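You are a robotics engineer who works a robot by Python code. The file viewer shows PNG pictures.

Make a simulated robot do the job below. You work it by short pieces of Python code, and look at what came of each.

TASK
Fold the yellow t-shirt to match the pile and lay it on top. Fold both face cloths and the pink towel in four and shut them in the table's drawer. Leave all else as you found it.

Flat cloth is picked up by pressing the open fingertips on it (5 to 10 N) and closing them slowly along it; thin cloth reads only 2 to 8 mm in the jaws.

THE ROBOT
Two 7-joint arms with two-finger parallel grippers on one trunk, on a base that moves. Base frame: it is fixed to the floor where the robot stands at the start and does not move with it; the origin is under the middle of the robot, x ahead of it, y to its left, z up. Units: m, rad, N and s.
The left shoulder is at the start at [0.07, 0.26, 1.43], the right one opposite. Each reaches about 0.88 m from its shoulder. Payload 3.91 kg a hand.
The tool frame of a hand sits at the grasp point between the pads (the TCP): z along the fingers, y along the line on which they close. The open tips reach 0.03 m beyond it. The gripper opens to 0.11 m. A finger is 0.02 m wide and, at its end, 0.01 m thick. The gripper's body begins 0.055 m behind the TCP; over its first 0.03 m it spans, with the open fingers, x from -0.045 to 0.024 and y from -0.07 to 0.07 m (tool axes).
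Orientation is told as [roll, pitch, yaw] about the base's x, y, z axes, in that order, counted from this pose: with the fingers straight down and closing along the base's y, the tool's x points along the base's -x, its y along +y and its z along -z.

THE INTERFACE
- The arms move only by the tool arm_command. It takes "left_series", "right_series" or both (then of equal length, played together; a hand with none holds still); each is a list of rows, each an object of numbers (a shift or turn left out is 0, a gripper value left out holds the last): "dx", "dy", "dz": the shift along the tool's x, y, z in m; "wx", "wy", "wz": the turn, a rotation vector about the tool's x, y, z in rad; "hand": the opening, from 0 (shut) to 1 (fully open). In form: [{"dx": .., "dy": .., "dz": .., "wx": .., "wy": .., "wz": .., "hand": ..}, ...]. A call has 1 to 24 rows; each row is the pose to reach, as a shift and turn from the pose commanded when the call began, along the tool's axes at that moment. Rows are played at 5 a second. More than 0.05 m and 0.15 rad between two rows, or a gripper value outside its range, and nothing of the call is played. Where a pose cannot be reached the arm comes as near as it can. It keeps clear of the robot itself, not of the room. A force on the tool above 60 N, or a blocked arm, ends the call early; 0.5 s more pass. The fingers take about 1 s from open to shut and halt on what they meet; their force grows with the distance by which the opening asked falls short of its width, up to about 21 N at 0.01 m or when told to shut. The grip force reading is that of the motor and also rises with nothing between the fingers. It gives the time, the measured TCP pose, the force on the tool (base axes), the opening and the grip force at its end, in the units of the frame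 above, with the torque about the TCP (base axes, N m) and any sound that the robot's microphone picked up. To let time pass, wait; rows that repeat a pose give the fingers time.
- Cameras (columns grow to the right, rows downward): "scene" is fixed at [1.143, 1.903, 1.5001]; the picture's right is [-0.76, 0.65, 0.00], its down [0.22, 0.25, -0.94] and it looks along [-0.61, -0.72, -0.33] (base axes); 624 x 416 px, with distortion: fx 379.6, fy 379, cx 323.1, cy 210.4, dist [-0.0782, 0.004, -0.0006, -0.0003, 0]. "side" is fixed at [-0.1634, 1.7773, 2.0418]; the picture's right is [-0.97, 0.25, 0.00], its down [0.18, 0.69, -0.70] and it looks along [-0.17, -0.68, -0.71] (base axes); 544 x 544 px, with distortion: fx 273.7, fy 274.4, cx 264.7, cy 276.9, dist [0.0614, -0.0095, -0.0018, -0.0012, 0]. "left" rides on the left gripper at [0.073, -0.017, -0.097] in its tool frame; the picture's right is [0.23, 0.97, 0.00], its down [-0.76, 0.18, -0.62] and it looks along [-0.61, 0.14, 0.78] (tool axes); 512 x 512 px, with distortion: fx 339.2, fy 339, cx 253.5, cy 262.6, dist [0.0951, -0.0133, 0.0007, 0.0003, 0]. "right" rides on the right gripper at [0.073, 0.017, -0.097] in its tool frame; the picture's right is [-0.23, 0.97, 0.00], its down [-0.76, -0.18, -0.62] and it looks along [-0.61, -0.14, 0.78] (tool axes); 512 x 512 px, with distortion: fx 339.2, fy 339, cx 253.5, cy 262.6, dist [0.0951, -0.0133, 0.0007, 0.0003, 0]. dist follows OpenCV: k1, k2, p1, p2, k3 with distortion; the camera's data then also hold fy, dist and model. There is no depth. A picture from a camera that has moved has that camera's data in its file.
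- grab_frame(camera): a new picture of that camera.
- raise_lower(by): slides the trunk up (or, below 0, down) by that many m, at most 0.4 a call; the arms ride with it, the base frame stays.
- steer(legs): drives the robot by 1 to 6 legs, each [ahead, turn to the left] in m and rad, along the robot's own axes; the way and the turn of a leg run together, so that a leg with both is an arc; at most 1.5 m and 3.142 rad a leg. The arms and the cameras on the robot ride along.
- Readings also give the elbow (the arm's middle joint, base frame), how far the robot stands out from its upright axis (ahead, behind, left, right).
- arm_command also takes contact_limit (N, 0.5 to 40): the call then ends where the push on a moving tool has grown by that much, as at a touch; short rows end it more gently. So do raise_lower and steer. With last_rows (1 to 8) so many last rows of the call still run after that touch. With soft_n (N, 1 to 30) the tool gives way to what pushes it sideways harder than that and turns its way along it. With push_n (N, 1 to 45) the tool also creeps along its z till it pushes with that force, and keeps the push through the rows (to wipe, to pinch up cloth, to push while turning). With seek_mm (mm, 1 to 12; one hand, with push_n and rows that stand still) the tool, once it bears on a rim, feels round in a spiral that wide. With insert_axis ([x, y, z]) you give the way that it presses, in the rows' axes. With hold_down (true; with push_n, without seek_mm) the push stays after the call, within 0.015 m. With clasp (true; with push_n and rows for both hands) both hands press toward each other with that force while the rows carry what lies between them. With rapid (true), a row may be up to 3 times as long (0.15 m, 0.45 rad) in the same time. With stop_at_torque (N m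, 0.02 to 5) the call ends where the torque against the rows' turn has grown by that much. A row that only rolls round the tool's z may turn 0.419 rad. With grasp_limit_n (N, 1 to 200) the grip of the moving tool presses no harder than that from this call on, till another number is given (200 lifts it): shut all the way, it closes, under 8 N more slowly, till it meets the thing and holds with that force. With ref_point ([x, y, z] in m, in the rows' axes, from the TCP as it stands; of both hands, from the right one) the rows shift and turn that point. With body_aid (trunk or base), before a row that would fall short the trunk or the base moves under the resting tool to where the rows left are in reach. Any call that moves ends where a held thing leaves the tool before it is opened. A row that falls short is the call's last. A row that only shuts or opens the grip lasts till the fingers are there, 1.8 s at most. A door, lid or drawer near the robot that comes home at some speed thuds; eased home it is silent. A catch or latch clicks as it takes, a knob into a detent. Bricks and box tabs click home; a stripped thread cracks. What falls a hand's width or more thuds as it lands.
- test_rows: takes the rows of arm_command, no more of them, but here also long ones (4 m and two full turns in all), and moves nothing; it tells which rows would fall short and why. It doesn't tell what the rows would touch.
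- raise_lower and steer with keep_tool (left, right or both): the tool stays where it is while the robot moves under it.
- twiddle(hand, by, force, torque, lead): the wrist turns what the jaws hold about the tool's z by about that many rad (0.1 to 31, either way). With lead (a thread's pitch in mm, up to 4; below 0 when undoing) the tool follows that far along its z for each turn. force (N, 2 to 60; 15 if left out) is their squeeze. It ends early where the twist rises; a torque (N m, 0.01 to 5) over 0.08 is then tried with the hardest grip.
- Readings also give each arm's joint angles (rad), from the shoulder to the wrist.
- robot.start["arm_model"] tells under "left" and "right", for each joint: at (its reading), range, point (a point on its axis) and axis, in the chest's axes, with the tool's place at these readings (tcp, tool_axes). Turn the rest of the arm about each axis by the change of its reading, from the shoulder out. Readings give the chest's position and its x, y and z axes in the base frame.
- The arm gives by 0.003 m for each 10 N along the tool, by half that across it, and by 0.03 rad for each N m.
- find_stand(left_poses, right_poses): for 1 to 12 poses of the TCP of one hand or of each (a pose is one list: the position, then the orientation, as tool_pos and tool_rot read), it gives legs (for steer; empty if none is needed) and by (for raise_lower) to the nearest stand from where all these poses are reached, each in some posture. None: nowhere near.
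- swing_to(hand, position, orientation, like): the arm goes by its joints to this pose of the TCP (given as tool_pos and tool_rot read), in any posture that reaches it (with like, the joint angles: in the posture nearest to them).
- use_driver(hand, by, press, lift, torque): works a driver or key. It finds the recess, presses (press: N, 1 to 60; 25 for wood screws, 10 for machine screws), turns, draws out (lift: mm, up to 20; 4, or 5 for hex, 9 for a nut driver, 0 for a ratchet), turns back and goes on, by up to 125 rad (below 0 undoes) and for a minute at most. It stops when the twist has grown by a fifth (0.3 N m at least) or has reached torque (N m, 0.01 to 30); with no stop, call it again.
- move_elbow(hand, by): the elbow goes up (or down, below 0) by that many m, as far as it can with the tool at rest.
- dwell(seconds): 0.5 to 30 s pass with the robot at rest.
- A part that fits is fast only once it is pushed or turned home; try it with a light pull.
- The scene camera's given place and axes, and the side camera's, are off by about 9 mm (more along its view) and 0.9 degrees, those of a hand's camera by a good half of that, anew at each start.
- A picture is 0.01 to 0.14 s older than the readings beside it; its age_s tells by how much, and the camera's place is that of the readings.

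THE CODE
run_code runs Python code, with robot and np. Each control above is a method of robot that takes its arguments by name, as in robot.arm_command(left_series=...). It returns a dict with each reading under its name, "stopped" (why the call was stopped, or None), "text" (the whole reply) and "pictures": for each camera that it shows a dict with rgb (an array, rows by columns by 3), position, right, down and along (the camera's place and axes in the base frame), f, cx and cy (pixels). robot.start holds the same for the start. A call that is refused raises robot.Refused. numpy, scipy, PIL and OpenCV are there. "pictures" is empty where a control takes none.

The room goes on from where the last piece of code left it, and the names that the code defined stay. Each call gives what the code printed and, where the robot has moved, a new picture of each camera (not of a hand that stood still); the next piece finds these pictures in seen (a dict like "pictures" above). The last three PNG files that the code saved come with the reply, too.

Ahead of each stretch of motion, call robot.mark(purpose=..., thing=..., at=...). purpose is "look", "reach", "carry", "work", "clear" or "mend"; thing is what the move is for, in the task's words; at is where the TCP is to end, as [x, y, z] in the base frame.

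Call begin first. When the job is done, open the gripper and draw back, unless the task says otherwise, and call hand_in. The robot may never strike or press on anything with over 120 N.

Request:
begin()

```text
The code runs in /workdir/runs/start0.
t: 0.0
left_tool_pos: [0.4512, 0.0766, 0.8926]
left_tool_rot: [0.0, -0.002, 0.0]
left_contact_force: [0.0, 0.0, 0.0]
left_wrist_torque: [0.0, 0.0, 0.0]
left_grip_width: 0.11
left_grasp_force: 0.1
left_joint angles: [0.197, -0.094, -0.44, 1.503, 0.002, -1.719, 0.449]
left_elbow: [0.171, 0.212, 1.067]
right_tool_pos: [0.4329, -0.395, 0.9019]
right_tool_rot: [0.0, 0.0, -0.002]
right_contact_force: [0.0, 0.0, 0.0]
right_wrist_torque: [0.0, 0.0, 0.0]
right_grip_width: 0.11
right_grasp_force: 0.1
right_joint angles: [0.113, 0.051, 0.332, 1.655, 0.051, -1.778, -0.384]
right_elbow: [0.142, -0.29, 1.058]
trunk travel left (down, up): [-0.94, 0.0]
robot x, y, heading: [-0.0018, -0.0007, 0.001]
stands out: [0.5, 0.28, 0.32, 0.46]
chest position: [0.0002, -0.0001, 1.4299]
chest axes: [[1.0, 0.0, -0.0001], [0.0, 1.0, 0.0001], [0.0001, -0.0001, 1.0]]
at 0 s; pictures: scene, right, left, side
```

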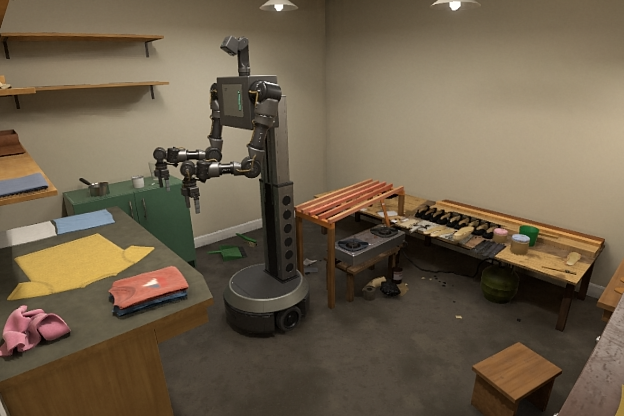

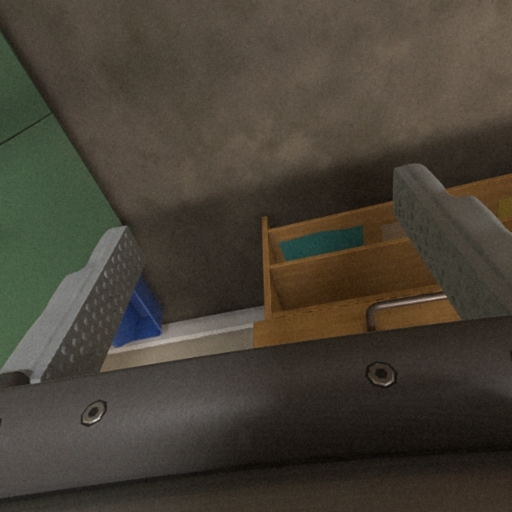

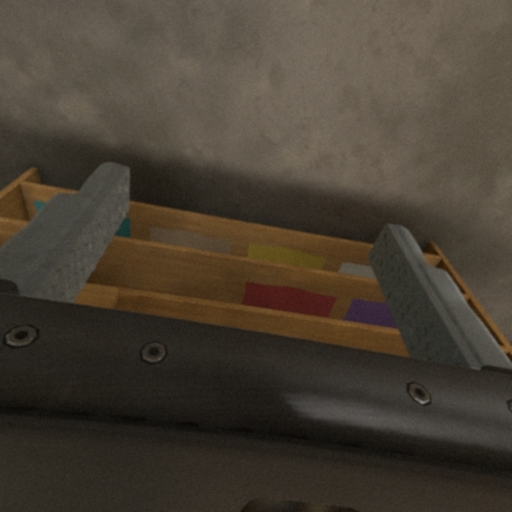

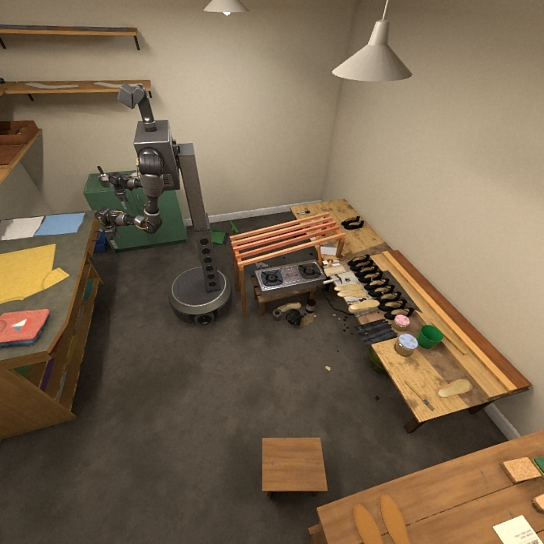

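```python
import numpy as np, cv2, os
from PIL import Image
S=robot.start
print(S.keys())
for k,v in S['pictures'].items():
    print(k,{a:(b if a!='rgb' else b.shape) for a,b in v.items()})
print(S['arm_model'])
def save(rgb,name,box=None,scale=1):
    im=Image.fromarray(np.asarray(rgb).astype(np.uint8))
    if box: im=im.crop(box)
    im=im.resize((int(im.width*scale),int(im.height*scale)),Image.LANCZOS)
    im.save(name)
save(S['pictures']['scene']['rgb'],'a.png',(0,160,240,416),4)
save(S['pictures']['side']['rgb'],'b.png',(0,180,140,450),4)
print(os.getcwd())
```

```text
dict_keys(['stopped', 'text', 't', 'left_tool_pos', 'left_tool_rot', 'left_contact_force', 'left_wrist_torque', 'left_grip_width', 'left_grasp_force', 'left_joint angles', 'left_elbow', 'right_tool_pos', 'right_tool_rot', 'right_contact_force', 'right_wrist_torque', 'right_grip_width', 'right_grasp_force', 'right_joint angles', 'right_elbow', 'trunk travel left (down, up)', 'robot x, y, heading', 'stands out', 'chest position', 'chest axes', 'pictures', 'arm_model'])
scene {'position': array([1.143 , 1.903 , 1.5001]), 'right': array([-0.7588,  0.6513,  0.    ]), 'down': array([ 0.2167,  0.2525, -0.943 ]), 'along': array([-0.6142, -0.7156, -0.3328]), 'f': 379.6, 'cx': 323.1, 'cy': 210.4, 'fy': 379.0, 'dist': array([-0.0782,  0.004 , -0.0006, -0.0003,  0.    ]), 'model': 'radial', 'age_s': 0.047, 'rgb': (416, 624, 3)}
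right {'position': array([ 0.3597, -0.3775,  0.9996]), 'right': array([2.282e-01, 9.736e-01, 1.000e-04]), 'down': array([ 0.7604, -0.1783,  0.6244]), 'along': array([ 0.608 , -0.1424, -0.781 ]), 'f': 339.2, 'cx': 253.5, 'cy': 262.6, 'fy': 339.0, 'dist': array([ 0.0951, -0.0133,  0.0007,  0.0003,  0.    ]), 'model': 'radial', 'age_s': 0.052, 'rgb': (512, 512, 3)}
left {'position': array([0.3782, 0.0603, 0.9893]), 'right': array([-2.282e-01,  9.737e-01, -7.000e-04]), 'down': array([0.7595, 0.1786, 0.6255]), 'along': array([ 0.6091,  0.1422, -0.7803]), 'f': 339.2, 'cx': 253.5, 'cy': 262.6, 'fy': 339.0, 'dist': array([ 0.0951, -0.0133,  0.0007,  0.0003,  0.    ]), 'model': 'radial', 'age_s': 0.026, 'rgb': (512, 512, 3)}
side {'position': array([-0.1634,  1.7773,  2.0418]), 'right': array([-0.9689,  0.2475,  0.    ]), 'down': array([ 0.1759,  0.6885, -0.7035]), 'along': array([-0.1741, -0.6817, -0.7107]), 'f': 273.7, 'cx': 264.7, 'cy': 276.9, 'fy': 274.4, 'dist': array([ 0.0614, -0.0095, -0.0018, -0.0012,  0.    ]), 'model': 'radial', 'age_s': 0.046, 'rgb': (544, 544, 3)}
{'left': {'at': [0.19687, -0.09338, -0.4407, 1.5029, 0.00192, -1.71932, 0.44872], 'range': [[-1.15192, 2.96706], [-0.40143, 2.56563], [-2.56563, 2.56563], [0.03491, 2.51327], [-1.46608, 1.46608], [-2.00713, 2.00713], [-3.00197, 3.00197]], 'point': [[0.0698, 0.1879, 0.0001], [0.0698, 0.2603, 0.0001], [0.0919, 0.2497, -0.1108], [0.1708, 0.2118, -0.3627], [0.3816, 0.11, -0.3587], [0.4507, 0.0768, -0.3471], [0.4508, 0.0768, -0.4021]], 'axis': [[0.0, -1.0, 0.0001], [0.9807, 0.0, 0.1957], [-0.1948, 0.0933, 0.9764], [-0.4348, -0.9005, -0.0007], [-0.1348, 0.0643, 0.9888], [-0.4331, -0.9013, -0.0004], [-0.0014, 0.0003, 1.0]], 'slides': [False, False, False, False, False, False, False], 'tcp': [0.451, 0.0768, -0.5371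], 'tool_axes': [[-1.0, -0.0008, -0.0014], [-0.0008, 1.0, -0.0003], [0.0014, -0.0003, -1.0]]}, 'right': {'at': [0.11397, 0.05114, 0.33214, 1.65457, 0.05044, -1.77901, -0.38415], 'range': [[-1.15192, 2.96706], [-0.40143, 2.56563], [-2.56563, 2.56563], [0.03491, 2.51327], [-1.46608, 1.46608], [-2.00713, 2.00713], [-3.00197, 3.00197]], 'point': [[0.0698, -0.1876, 0.0001], [0.0698, -0.26, 0.0001], [0.0827, -0.2658, -0.1125], [0.1419, -0.2895, -0.3715], [0.3624, -0.3662, -0.3538], [0.4327, -0.3947, -0.3378], [0.4327, -0.3947, -0.3928]], 'axis': [[0.0, -1.0, 0.0001], [-0.9935, 0.0, -0.1138], [0.1137, -0.0511, -0.9922], [-0.3295, -0.9441, 0.0109], [0.1917, -0.0782, -0.9783], [-0.3757, -0.9267, 0.0005], [0.0001, -0.0005, -1.0]], 'slides': [False, False, False, False, False, False, False], 'tcp': [0.4327, -0.3948, -0.5278], 'tool_axes': [[-1.0, 0.0011, -0.0001], [0.0011, 1.0, -0.0005], [0.0001, -0.0005, -1.0]]}}
/workdir/runs/start0
at 0 s; pictures: a.png, b.png
```

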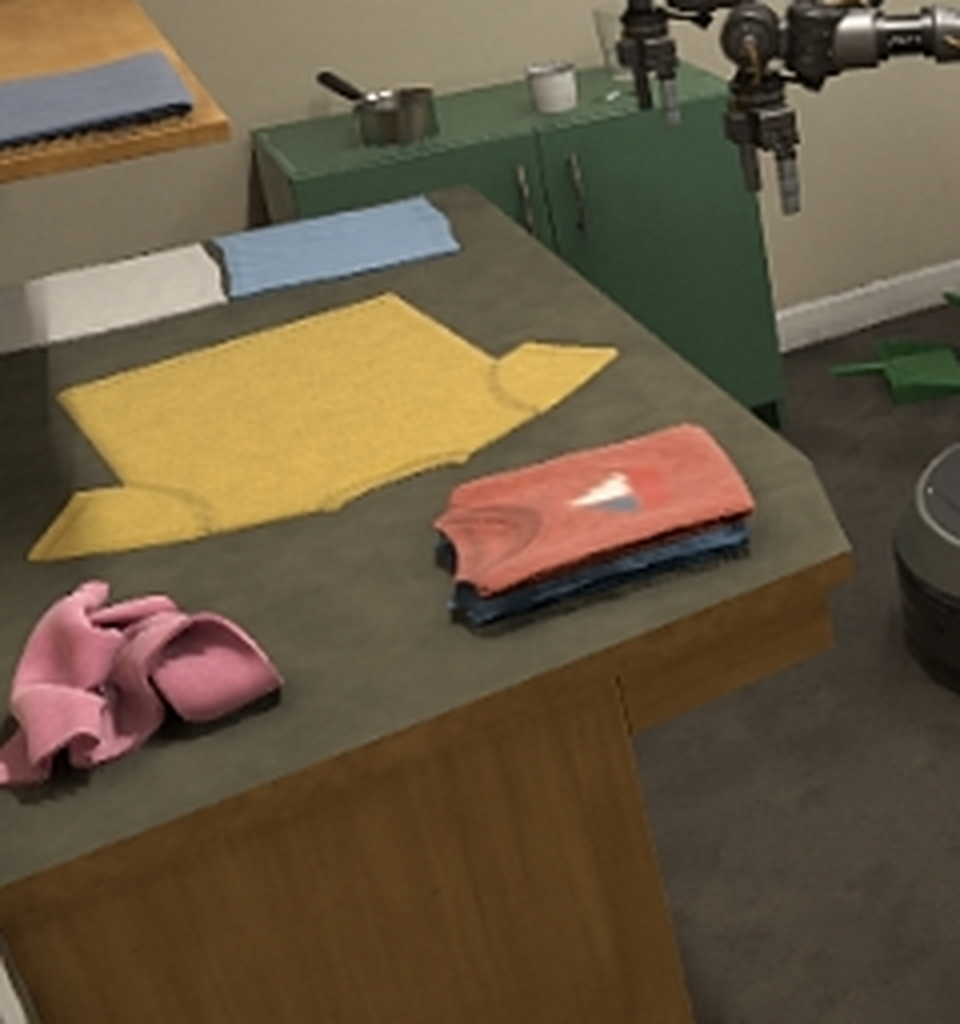

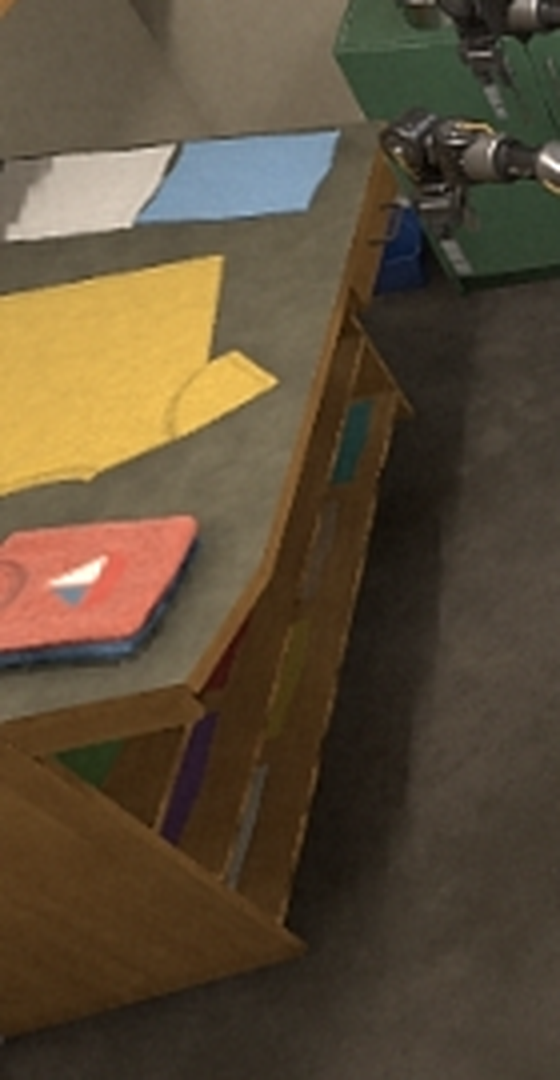

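```python
def Kd(c):
    return np.array([[c['f'],0,c['cx']],[0,c.get('fy',c['f']),c['cy']],[0,0,1.]]), np.array(c['dist'],float)
def Rm(c): return np.array([c['right'],c['down'],c['along']],float)
def ray(c,u,v):
    K,d=Kd(c)
    p=cv2.undistortPointsIter(np.array([[[u,v]]],float),K,d,None,None,(cv2.TERM_CRITERIA_COUNT|cv2.TERM_CRITERIA_EPS,50,1e-9))[0,0]
    r=Rm(c).T@np.array([p[0],p[1],1.]); return np.array(c['position'],float), r/np.linalg.norm(r)
def onz(c,u,v,z):
    o,r=ray(c,u,v); return o+r*(z-o[2])/r[2]
def proj(c,P):
    P=np.atleast_2d(np.array(P,float)); q=(P-np.array(c['position']))@Rm(c).T
    x=q[:,0]/q[:,2]; y=q[:,1]/q[:,2]; k1,k2,p1,p2,k3=c['dist']; r2=x*x+y*y
    f=1+k1*r2+k2*r2*r2+k3*r2**3
    xd=x*f+2*p1*x*y+p2*(r2+2*x*x); yd=y*f+p1*(r2+2*y*y)+2*p2*x*y
    uv=np.stack([c['f']*xd+c['cx'],c.get('fy',c['f'])*yd+c['cy']],1)
    uv[(q[:,2]<=0)|(r2>3)]=-1000
    return uv
def tri(obs):
    A=np.zeros((3,3));b=np.zeros(3);rs=[]
    for c,u,v in obs:
        o,r=ray(c,u,v);M=np.eye(3)-np.outer(r,r);A+=M;b+=M@o;rs.append((o,M))
    p=np.linalg.solve(A,b); return p,[round(float(np.linalg.norm(M@(p-o))),4) for o,M in rs]
def topview(c,z,xr=(0.4,1.5),yr=(-0.8,1.1),res=0.002,grid=0.1,name=None):
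    # up = +x, left = +y
    xs=np.arange(xr[1],xr[0],-res); ys=np.arange(yr[1],yr[0],-res)
    X,Y=np.meshgrid(xs,ys,indexing='ij')
    uv=proj(c,np.stack([X.ravel(),Y.ravel(),np.full(X.size,z)],1)).astype(np.float32)
    im=cv2.remap(np.asarray(c['rgb']).astype(np.uint8),uv[:,0].reshape(X.shape),uv[:,1].reshape(X.shape),cv2.INTER_CUBIC)
    im=np.ascontiguousarray(im)
    if grid:
        ov=im.copy()
        for x in np.arange(np.ceil(xr[0]/grid)*grid,xr[1],grid):
            r=int(round((xr[1]-x)/res)); cv2.line(ov,(0,r),(im.shape[1],r),(255,255,255),1)
        for y in np.arange(np.ceil(yr[0]/grid)*grid,yr[1],grid):
            q=int(round((yr[1]-y)/res)); cv2.line(ov,(q,0),(q,im.shape[0]),(255,255,255),1)
        im=cv2.addWeighted(ov,0.3,im,0.7,0)
        for x in np.arange(np.ceil(xr[0]/grid)*grid,xr[1],grid):
            r=int(round((xr[1]-x)/res)); cv2.putText(im,'%.2f'%x,(2,r-2),cv2.FONT_HERSHEY_SIMPLEX,0.4,(0,255,255),1)
        for y in np.arange(np.ceil(yr[0]/grid)*grid,yr[1],grid):
            q=int(round((yr[1]-y)/res)); cv2.putText(im,'%.2f'%y,(q+2,12),cv2.FONT_HERSHEY_SIMPLEX,0.4,(0,255,255),1)
    if name: Image.fromarray(im).save(name)
    return im
sc=S['pictures']['scene']; sd=S['pictures']['side']
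def A(u,v): return (sc,u/4-0.375,160+v/4-0.375)
def B(u,v): return (sd,u/4-0.375,180+v/4-0.375)
pts={'hem corner':(A(392,293),B(222,256)),'sleeve tip':(A(619,351),B(279,381)),'sleeve low':(A(527,342),B(236,350)),
'blue far':(A(424,196),B(340,131)),'blue near':(A(461,247),B(308,209)),'blue 3':(A(229,297),B(136,222)),'blue4':(A(214,240),B(180,144)),
'table corner':(A(851,548),B(188,684)),'table c2':(A(812,460),B(264,567)),'neck':(A(468,460),B(92,478)),'pile':(A(695,424),B(194,516)),'logo':(A(620,474),B(106,557))}
for k,o in pts.items(): print(k,*tri(o))
```

```text
hem corner [ 0.88925538 -0.12580231  0.77706012] [0.0016, 0.0016]
sleeve tip [0.72241788 0.24657298 0.78205883] [0.0007, 0.0007]
sleeve low [0.79930249 0.15815551 0.7851204 ] [0.0, 0.0]
blue far [ 0.77039186 -0.51947468  0.77509331] [0.0016, 0.0016]
blue near [ 0.77885349 -0.24824016  0.77496035] [0.0022, 0.0022]
blue 3 [ 1.05899859 -0.27137266  0.77196441] [0.0009, 0.0009]
blue4 [ 1.05066866 -0.52704708  0.77451972] [0.0023, 0.0023]
table corner [0.70146498 0.80361393 0.78714831] [0.0013, 0.0013]
table c2 [0.65996309 0.6312305  0.78427043] [0.0022, 0.0022]
neck [0.92267158 0.403434   0.78207557] [0.0019, 0.0019]
pile [0.7421078  0.5517883  0.82068614] [0.0003, 0.0003]
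logo [0.82993068 0.59793457 0.81837003] [0.0013, 0.0013]
at 0 s; pictures: none, as the robot has not moved
```

```python
topview(sc,0.78,xr=(0.5,1.7),yr=(-0.7,1.0),res=0.0016,name='a.png')
topview(sd,0.78,xr=(0.5,1.7),yr=(-0.7,1.0),res=0.0016,name='b.png')
save(sc['rgb'],'c.png',(0,0,312,260),3.5)
```

```text
at 0 s; pictures: a.png, b.png, c.png
```

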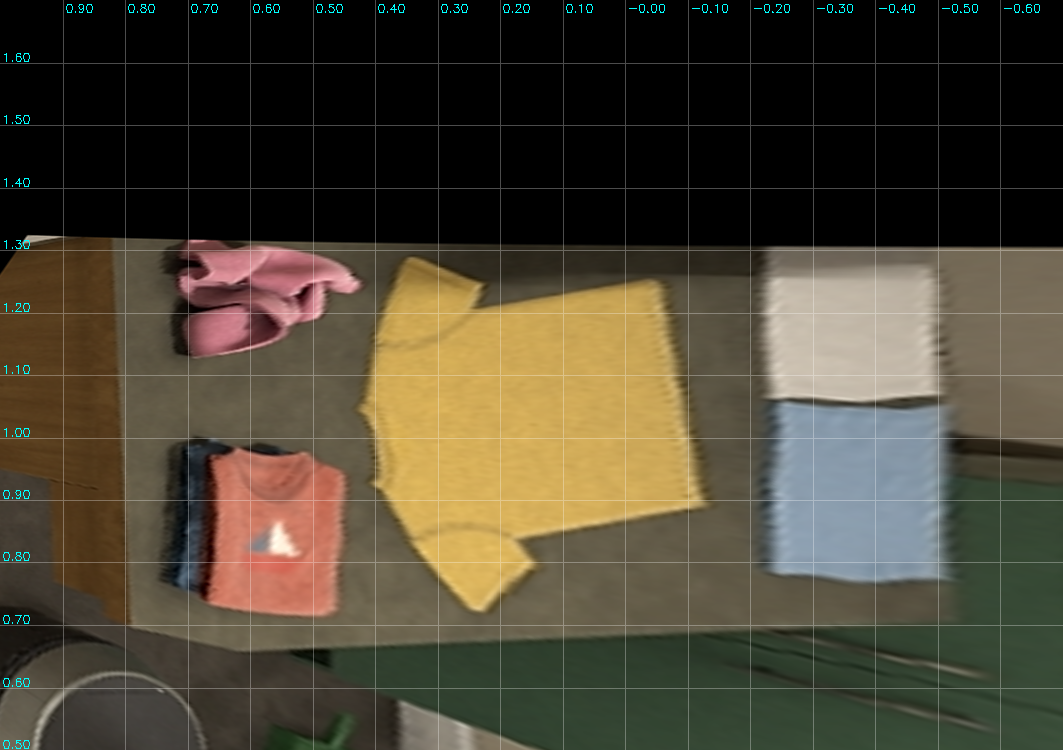

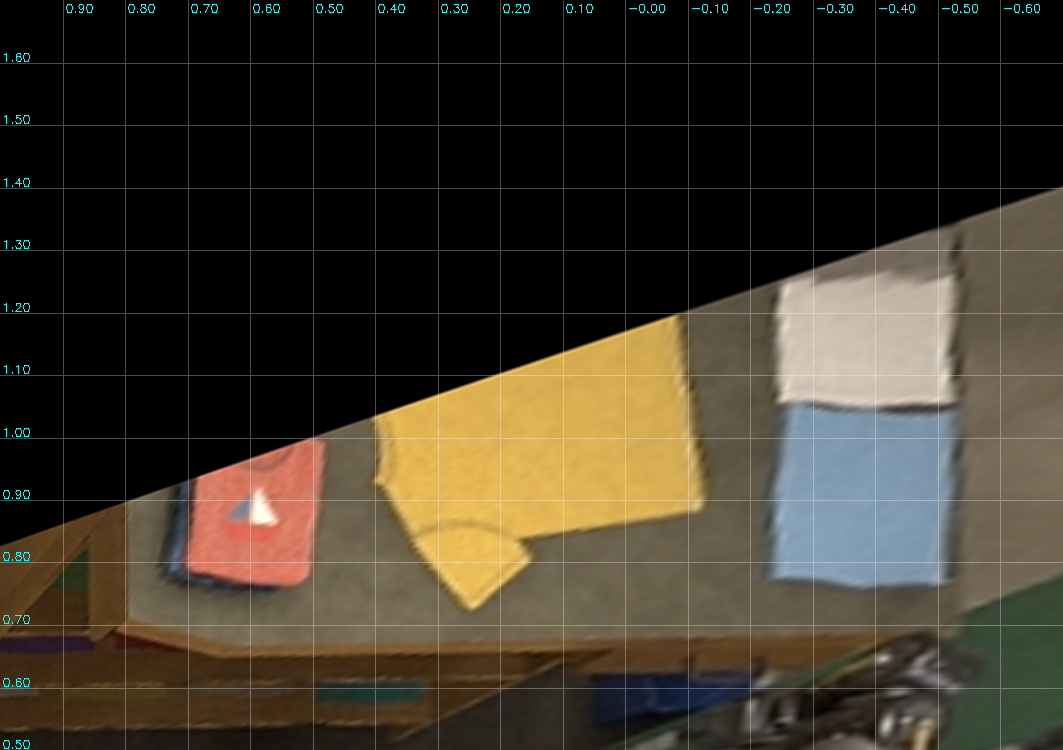

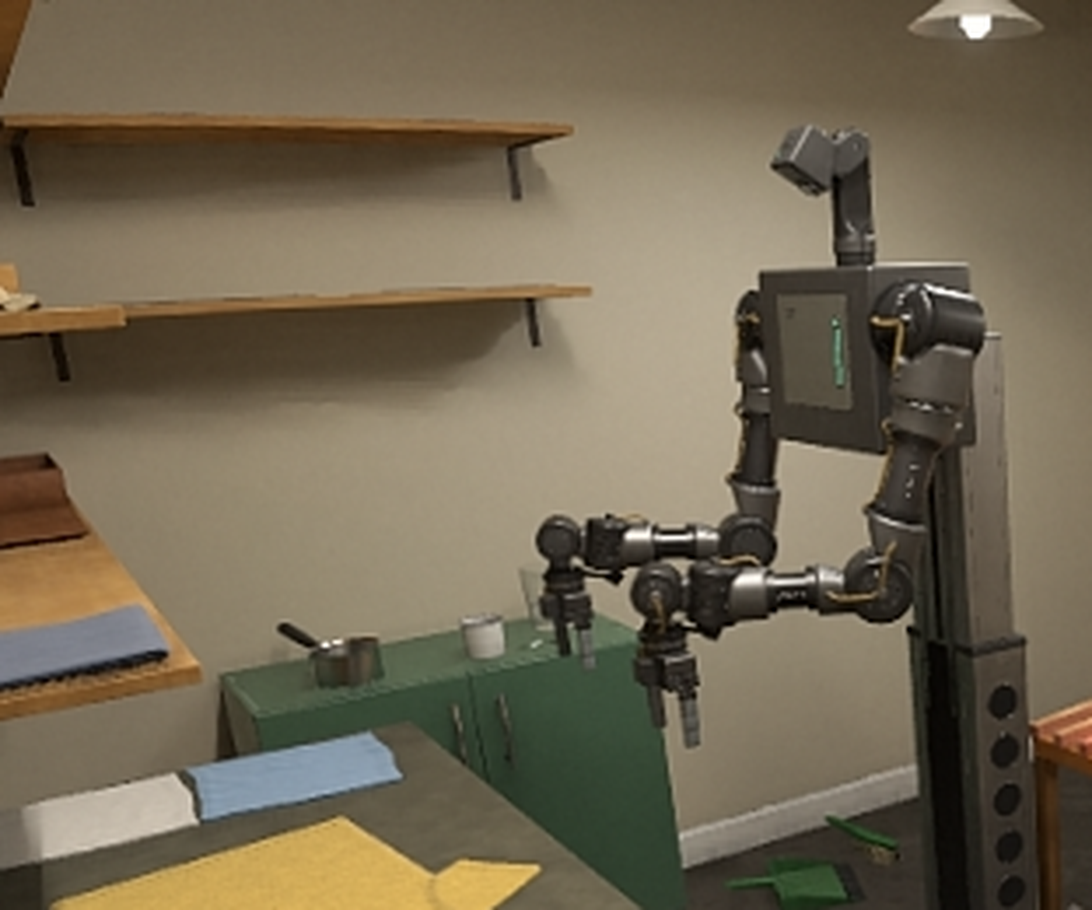

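```python
save(sd['rgb'],'a.png',(0,60,160,260),6)
save(sc['rgb'],'b.png',(0,60,120,260),5)
im=np.hstack([S['pictures']['right']['rgb'],S['pictures']['left']['rgb']])
save(np.clip(im*1.5,0,255),'c.png',None,1.6)
```

```text
at 0 s; pictures: a.png, b.png, c.png
```

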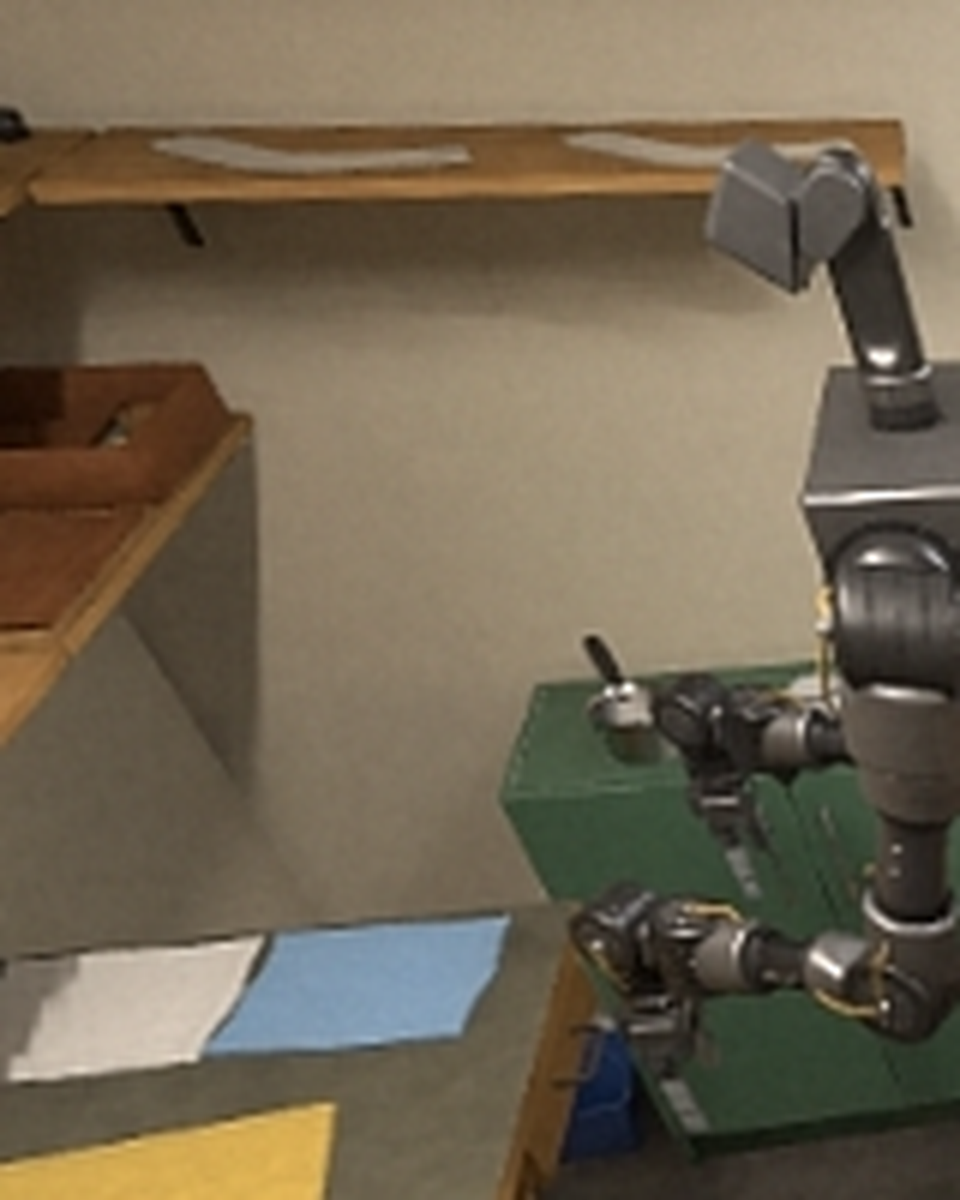

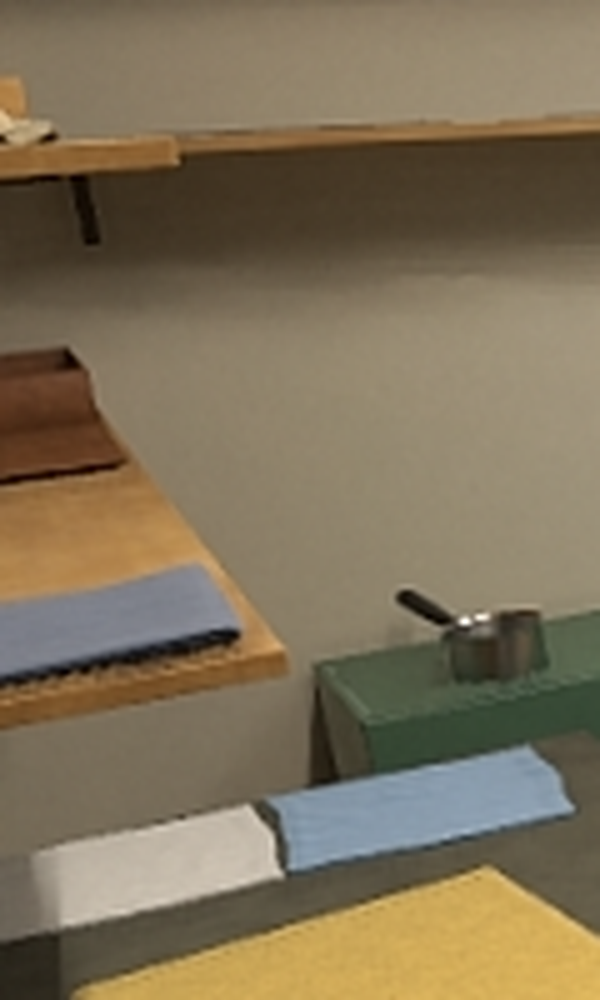

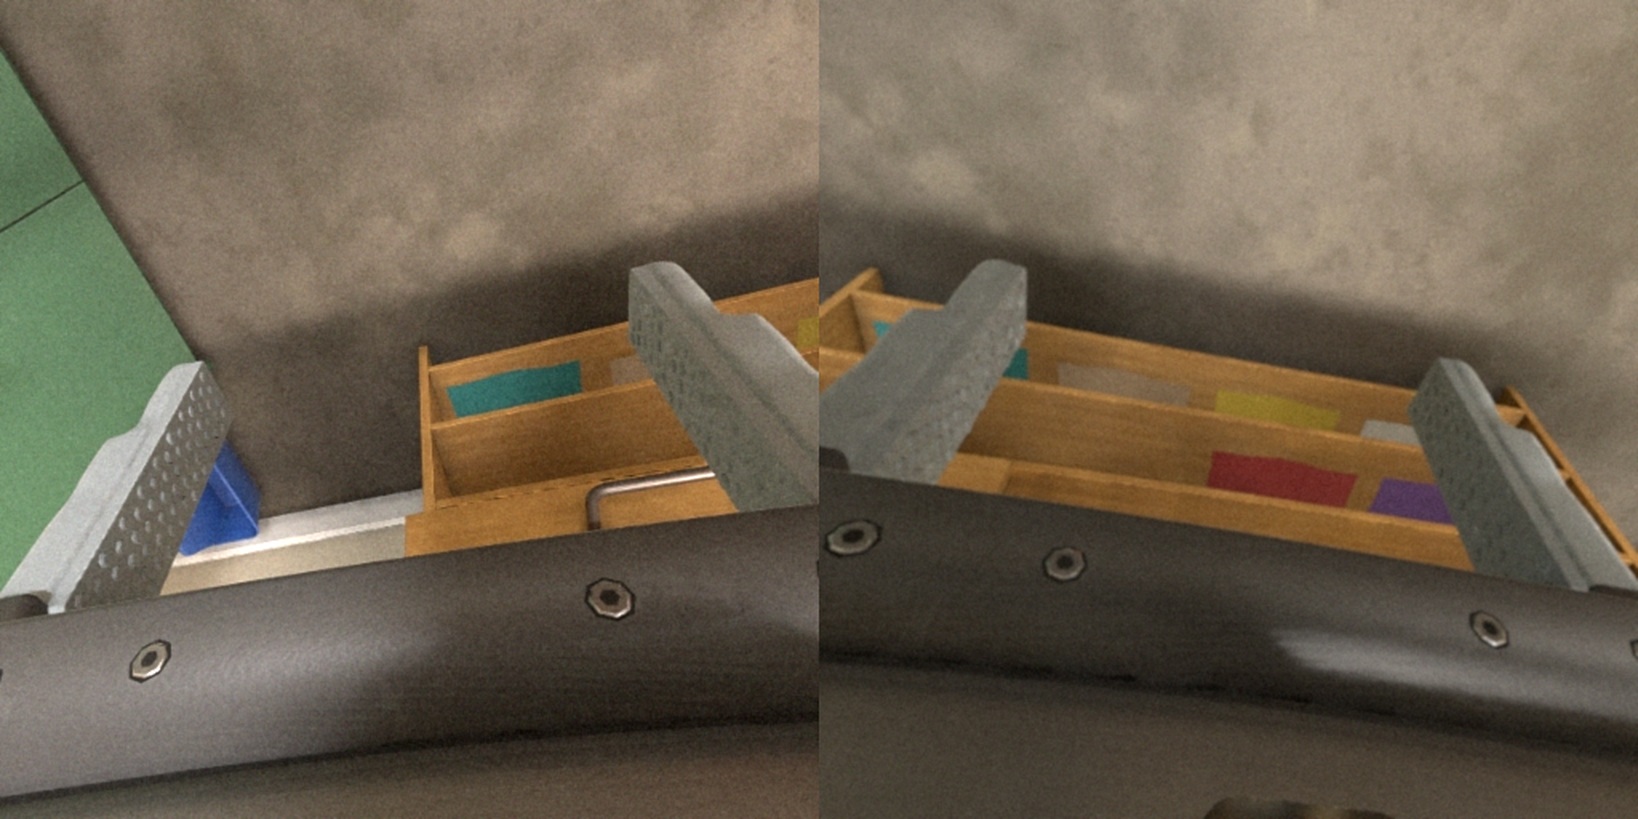

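```python
def plane(c,p,q):
    o,r1=ray(c,*p);_,r2=ray(c,*q);n=np.cross(r1,r2);return o,n/np.linalg.norm(n)
o,n=plane(sd,(245/6,60+415/6),(0,60+705/6))
for uv in [(288/5,60+652/5),(100/5,60+410/5)]:
    o2,r=ray(sc,*uv);t=(o-o2)@n/(r@n);print('shelf',o2+t*r)
o,n=plane(sd,(40/6,60+178/6),(0,60+205/6))
for uv in [(178/5,60+137/5)]:
    o2,r=ray(sc,*uv);t=(o-o2)@n/(r@n);print('shelf2',o2+t*r)
rc=S['pictures']['right'];lc=S['pictures']['left']
print('handle corner',tri([(rc,594/1.6,492/1.6),(sd,583/6,60+1030/6)]))
print('handle root',tri([(rc,594/1.6,530/1.6),(sd,570/6,60+1032/6)]))
print('bottom corner',tri([(rc,423/1.6,347/1.6),(lc,877/1.6-512,268/1.6),(sd,414/4,180+415/4)]))
print('bottom corner2',tri([(lc,1512/1.6-512,387/1.6),(sd,305/4,180+948/4)]))
for x in (0.66,0.68,0.70):
    for c,uv in [(rc,(408/1.6,517/1.6)),(rc,(720/1.6,462/1.6)),(lc,(1008/1.6-512,462/1.6)),(lc,(1000/1.6-512,488/1.6))]:
        o,r=ray(c,*uv);print(x,(o+r*(x-o[0])/r[0]).round(3))
save(sd['rgb'],'a.png',(60,200,130,300),11)
```

```text
shelf [1.05538709 0.46373646 1.16382172]
shelf [ 1.10900096 -1.27697346  1.12987987]
shelf2 [1.04302116 0.2428514  1.48889665]
handle corner (array([ 0.67385486, -0.30947739,  0.71643105]), [0.0026, 0.0026])
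handle root (array([ 0.69496442, -0.31158878,  0.72252834]), [0.0116, 0.0116])
bottom corner (array([ 0.93406806, -0.4705747 ,  0.01359581]), [0.0106, 0.0107, 0.0133])
bottom corner2 (array([0.90140922, 0.8095269 , 0.02099595]), [0.004, 0.004])
0.66 [ 0.66  -0.446  0.729]
0.66 [ 0.66  -0.229  0.722]
0.66 [ 0.66  -0.024  0.716]
0.66 [ 0.66  -0.022  0.74 ]
0.68 [ 0.68  -0.451  0.711]
0.68 [ 0.68  -0.219  0.703]
0.68 [ 0.68  -0.03   0.697]
0.68 [ 0.68  -0.028  0.723]
0.7 [ 0.7   -0.455  0.693]
0.7 [ 0.7   -0.209  0.685]
0.7 [ 0.7   -0.036  0.678]
0.7 [ 0.7   -0.034  0.705]
at 0 s; pictures: a.png
```

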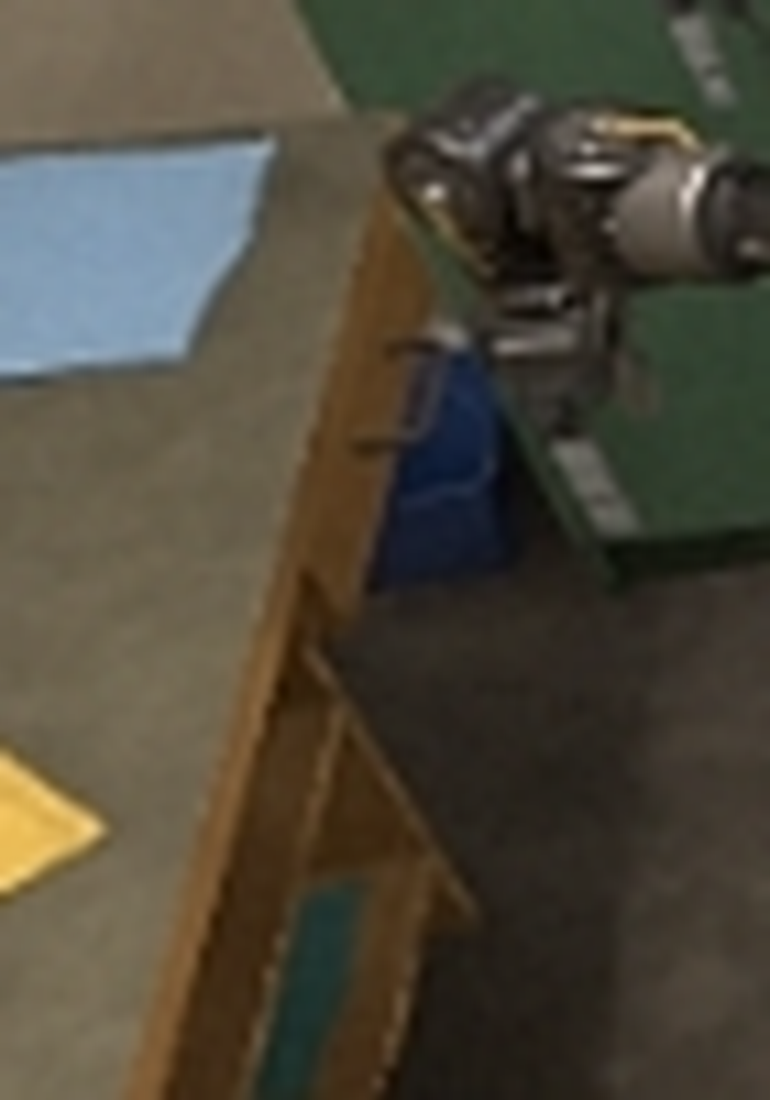

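```python
print('box',tri([(sc,70/5,60+348/5),(sd,198/6,60+365/6)]))
print('box2',tri([(sc,88/5,60+370/5),(sd,150/6,60+452/6)]))
print('mat corner',tri([(sc,127/5,60+460/5),(sd,52/6,60+628/6)]))
print('lamp',tri([(sc,278.5,7),(sd,226.5,13)]))
print('pot handle',tri([(sc,402/5,60+597/5),(sd,590/6,60+640/6)]))
print('cab corner',tri([(sc,367/5,60+725/5),(sd,500/6,60+798/6)]))
from scipy.spatial.transform import Rotation as Rot
AM=S['arm_model']
def fk(side,q,chest=(0,0,1.43),head=0.):
    m=AM[side];R=np.eye(3);t=np.zeros(3);pts=[]
    for i in range(7):
        p=np.array(m['point'][i]);a=np.array(m['axis'][i]);a=a/np.linalg.norm(a)
        pts.append(R@p+t)
        Ri=Rot.from_rotvec(a*(q[i]-m['at'][i])).as_matrix()
        t=R@(p-Ri@p)+t;R=R@Ri
    tcp=R@np.array(m['tcp'])+t;Rt=R@np.array(m['tool_axes']).T
    H=Rot.from_euler('z',head).as_matrix()
    return np.array([H@p+chest for p in pts+[tcp]]),H@Rt
def overlay(c,P,name,box,scale):
    im=Image.fromarray(np.asarray(c['rgb']).astype(np.uint8)).crop(box)
    im=np.array(im.resize((int(im.width*scale),int(im.height*scale)),Image.LANCZOS))
    for u,v in proj(c,P):
        cv2.circle(im,(int((u+.5-box[0])*scale),int((v+.5-box[1])*scale)),3,(255,0,0),-1)
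    Image.fromarray(im).save(name)
P=[]
for s in('left','right'):
    p,R=fk(s,S[s+'_joint angles']);P+=list(p[1:]);P+=[p[-1]+R@[0,y,0.03] for y in(-.06,.06)]
overlay(sc,P,'a.png',(140,70,300,230),6)
overlay(sd,P,'b.png',(80,130,200,250),8)
```

```text
box (array([ 1.12590296, -1.38973265,  1.20366038]), [0.0019, 0.0019])
box2 (array([ 1.11039726, -1.07464385,  1.19554078]), [0.0097, 0.0097])
mat corner (array([ 1.10063773, -0.61013297,  1.14839424]), [0.0032, 0.0032])
lamp (array([-0.49910562, -0.46606299,  1.95087489]), [0.0228, 0.0228])
pot handle (array([ 0.77725297, -1.36005772,  0.79085563]), [0.0016, 0.0016])
cab corner (array([ 0.89244262, -1.00623165,  0.70187341]), [0.0, 0.0])
at 0 s; pictures: a.png, b.png
```

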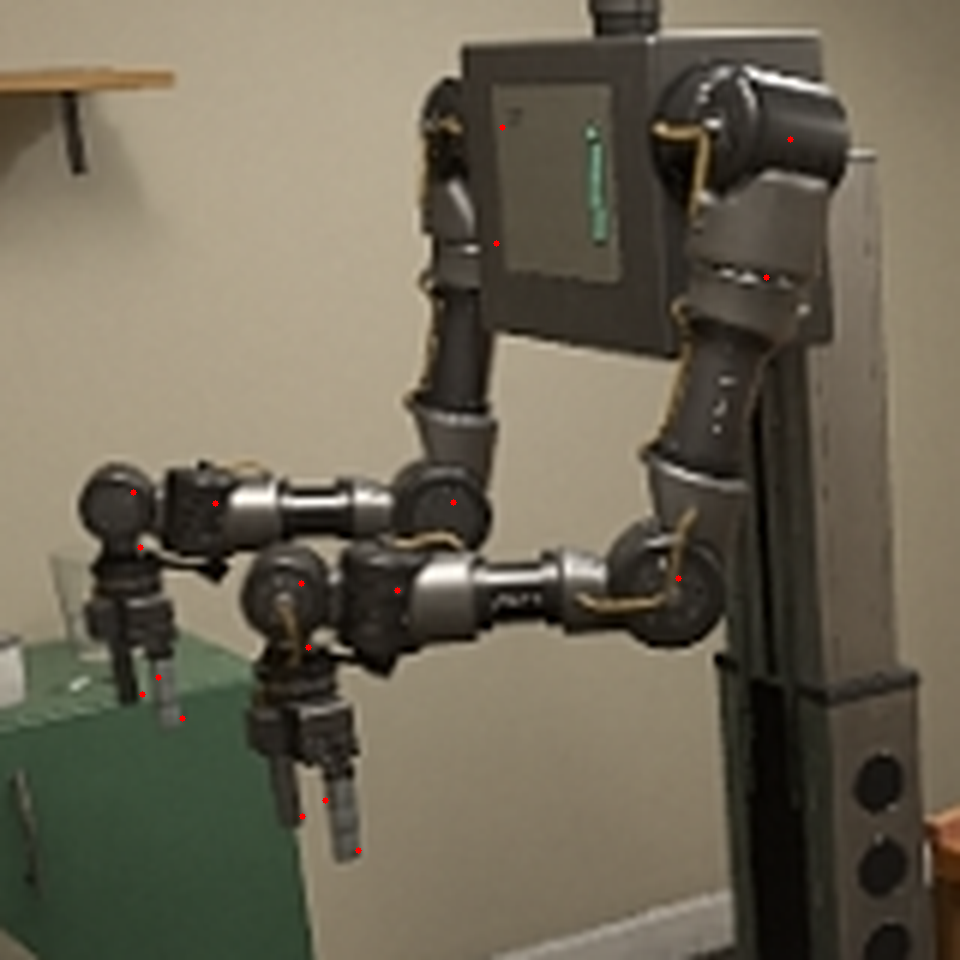

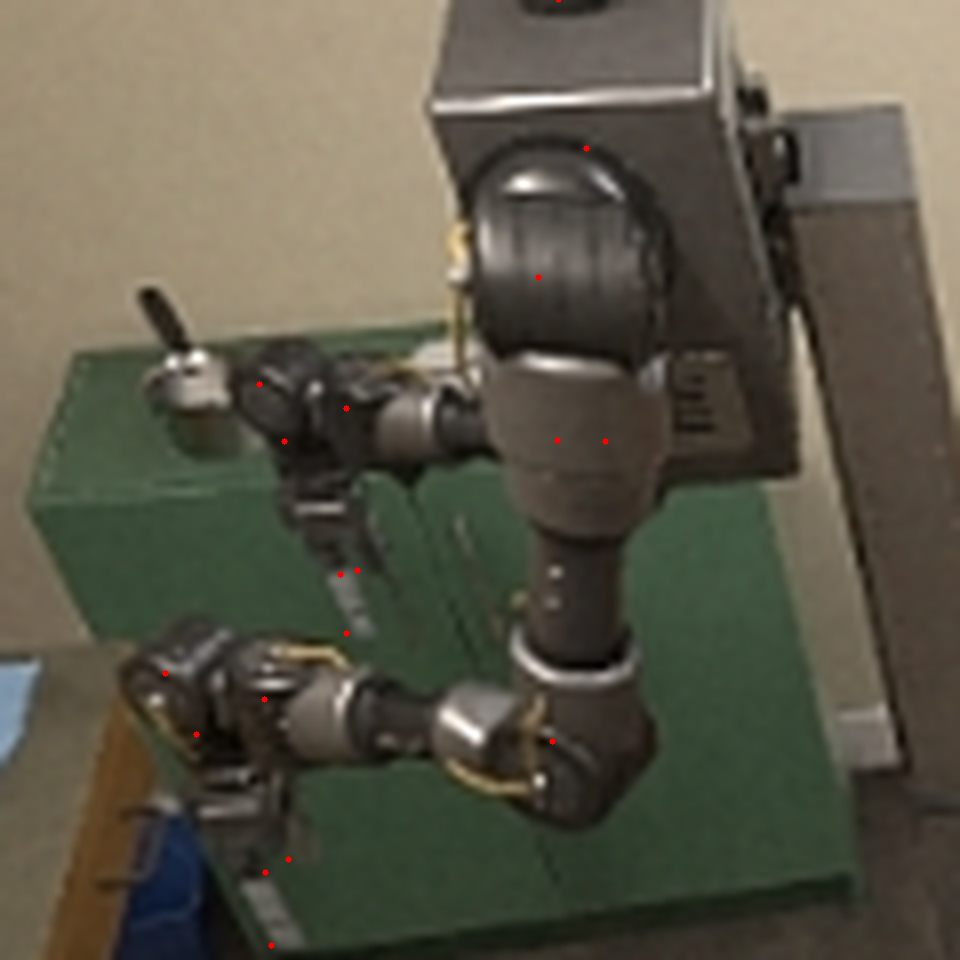

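```python
from scipy.spatial.transform import Slerp
R0=np.diag([-1.,1,-1])
def RPY(r,p,y): return Rot.from_euler('xyz',[r,p,y]).as_matrix()@R0
def toRPY(R): return Rot.from_matrix(R@R0.T).as_euler('xyz')
D=np.pi/180
ST={'r':S}
LOG=[]
def upd(r):
    ST['r']=r; LOG.append(r); return r
def cur(s):
    r=ST['r']; return np.array(r[s+'_tool_pos'],float), RPY(*r[s+'_tool_rot'])
def brief(r=None):
    r=r or ST['r']
    print('t',r['t'],'stopped',r['stopped'],'base',r.get('robot x, y, heading'),'chest z',r['chest position'][2])
    for s in('left','right'):
        print(' ',s,np.round(r[s+'_tool_pos'],4),np.round(np.array(r[s+'_tool_rot'])/D,1),'F',r[s+'_contact_force'],'w',r[s+'_grip_width'],'g',r[s+'_grasp_force'],'elb',r[s+'_elbow'])
def rows_from(s,poses,base=None):
    p0,Rr=base or cur(s); out=[]
    for p,R,h in poses:
        d=Rr.T@(np.array(p)-p0); w=Rot.from_matrix(Rr.T@R).as_rotvec()
        row=dict(dx=d[0],dy=d[1],dz=d[2],wx=w[0],wy=w[1],wz=w[2])
        if h is not None: row['hand']=float(np.clip(h,0,1))
        out.append({k:float(v) for k,v in row.items()})
    return out
from scipy.interpolate import PchipInterpolator
def plan(ways,v=0.04,w=0.12,nmin=2,n=None):
    """ways: {side:[(p,R,open_m or None),...]} same number of keys for both; smooth path from the present pose"""
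    K=len(next(iter(ways.values())))+1; keys={}
    for s,W in ways.items():
        p,R=cur(s); keys[s]=[(p,R,None)]+[(np.array(a,float),b,c) for a,b,c in W]
    seg=np.zeros(K-1)
    for s,k in keys.items():
        for i in range(K-1):
            seg[i]=max(seg[i],np.linalg.norm(k[i+1][0]-k[i][0])/v,Rot.from_matrix(k[i][1].T@k[i+1][1]).magnitude()/w,0.05)
    T=np.r_[0,np.cumsum(seg)]
    N=n or max(nmin,int(np.ceil(T[-1]*1.15))+1)
    while True:
        u=np.linspace(0,1,400); r=min(0.45,2.0/N); sp=np.minimum(1,np.minimum(u,1-u)/r+0.25); cs=np.r_[0,np.cumsum((sp[1:]+sp[:-1])/2)]; cs/=cs[-1]
        tt=np.interp(np.arange(1,N+1)/N,u,cs)*T[-1]; tt[-1]=T[-1]
        out={};ok=True
        for s,k in keys.items():
            P=PchipInterpolator(T,np.array([a[0] for a in k]))(tt)
            Rs=Slerp(T,Rot.from_matrix([a[1] for a in k]))(np.clip(tt,0,T[-1])).as_matrix()
            hs=[a[2] for a in k]
            if all(h is None for h in hs): H=[None]*N
            else:
                last=ST['r'][s+'_grip_width']; hh=[]
                for h in hs: last=last if h is None else h; hh.append(last)
                H=list(np.interp(tt,T,hh)/0.11)
            out[s]=list(zip(P,Rs,H))
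            PP=np.vstack([k[0][0],P]);RR=[k[0][1]]+list(Rs)
            if np.linalg.norm(np.diff(PP,axis=0),axis=1).max()>0.049 or max(Rot.from_matrix(RR[i].T@RR[i+1]).magnitude() for i in range(N))>0.147: ok=False
        if ok: return out
        N+=1
def play(pl,test=False,**kw):
    N=len(next(iter(pl.values())))
    if test:
        idx=np.unique(np.linspace(0,N-1,min(N,24)).round().astype(int))
        r=robot.test_rows(**{s+'_series':rows_from(s,[P[i] for i in idx]) for s,P in pl.items()}); print(r['text']); return r
    nc=int(np.ceil(N/24)); sz=int(np.ceil(N/nc))
    for i in range(0,N,sz):
        r=upd(robot.arm_command(**{s+'_series':rows_from(s,P[i:i+sz]) for s,P in pl.items()},**kw))
        if r['stopped']: print('STOPPED',r['stopped']); break
    for s,P in pl.items():
        e=np.linalg.norm(cur(s)[0]-P[-1][0]); ea=Rot.from_matrix(cur(s)[1].T@P[-1][1]).magnitude()
        if e>0.004 or ea>0.03: print('  miss',s,round(e,4),round(ea,3))
    return r
y=10*D
L=[[1.255,0.285,0.81,0,-10*D,y],[0.77,0.2,0.81,0,-25*D,y],[1.08,0.255,0.82,0,30*D,y]]
Rr=[[1.24,-0.03,0.81,0,-10*D,y],[0.90,-0.10,0.81,0,-25*D,y],[1.04,-0.075,0.82,0,30*D,y]]
print(robot.find_stand(left_poses=L,right_poses=Rr)['text'])
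print(robot.find_stand(left_poses=L[1:],right_poses=Rr[1:])['text'])
print(robot.find_stand(left_poses=L[:1],right_poses=Rr[:1])['text'])
```

```text
legs: [[0.0, 0.124], [0.6047, 0.0], [0.0, -0.124]]
by: -0.1
legs: [[0.0, 0.124], [0.6047, 0.0], [0.0, -0.124]]
by: -0.1
legs: [[0.0, 0.124], [0.6047, 0.0], [0.0, -0.124]]
by: -0.4
at 0 s; pictures: scene, side
```

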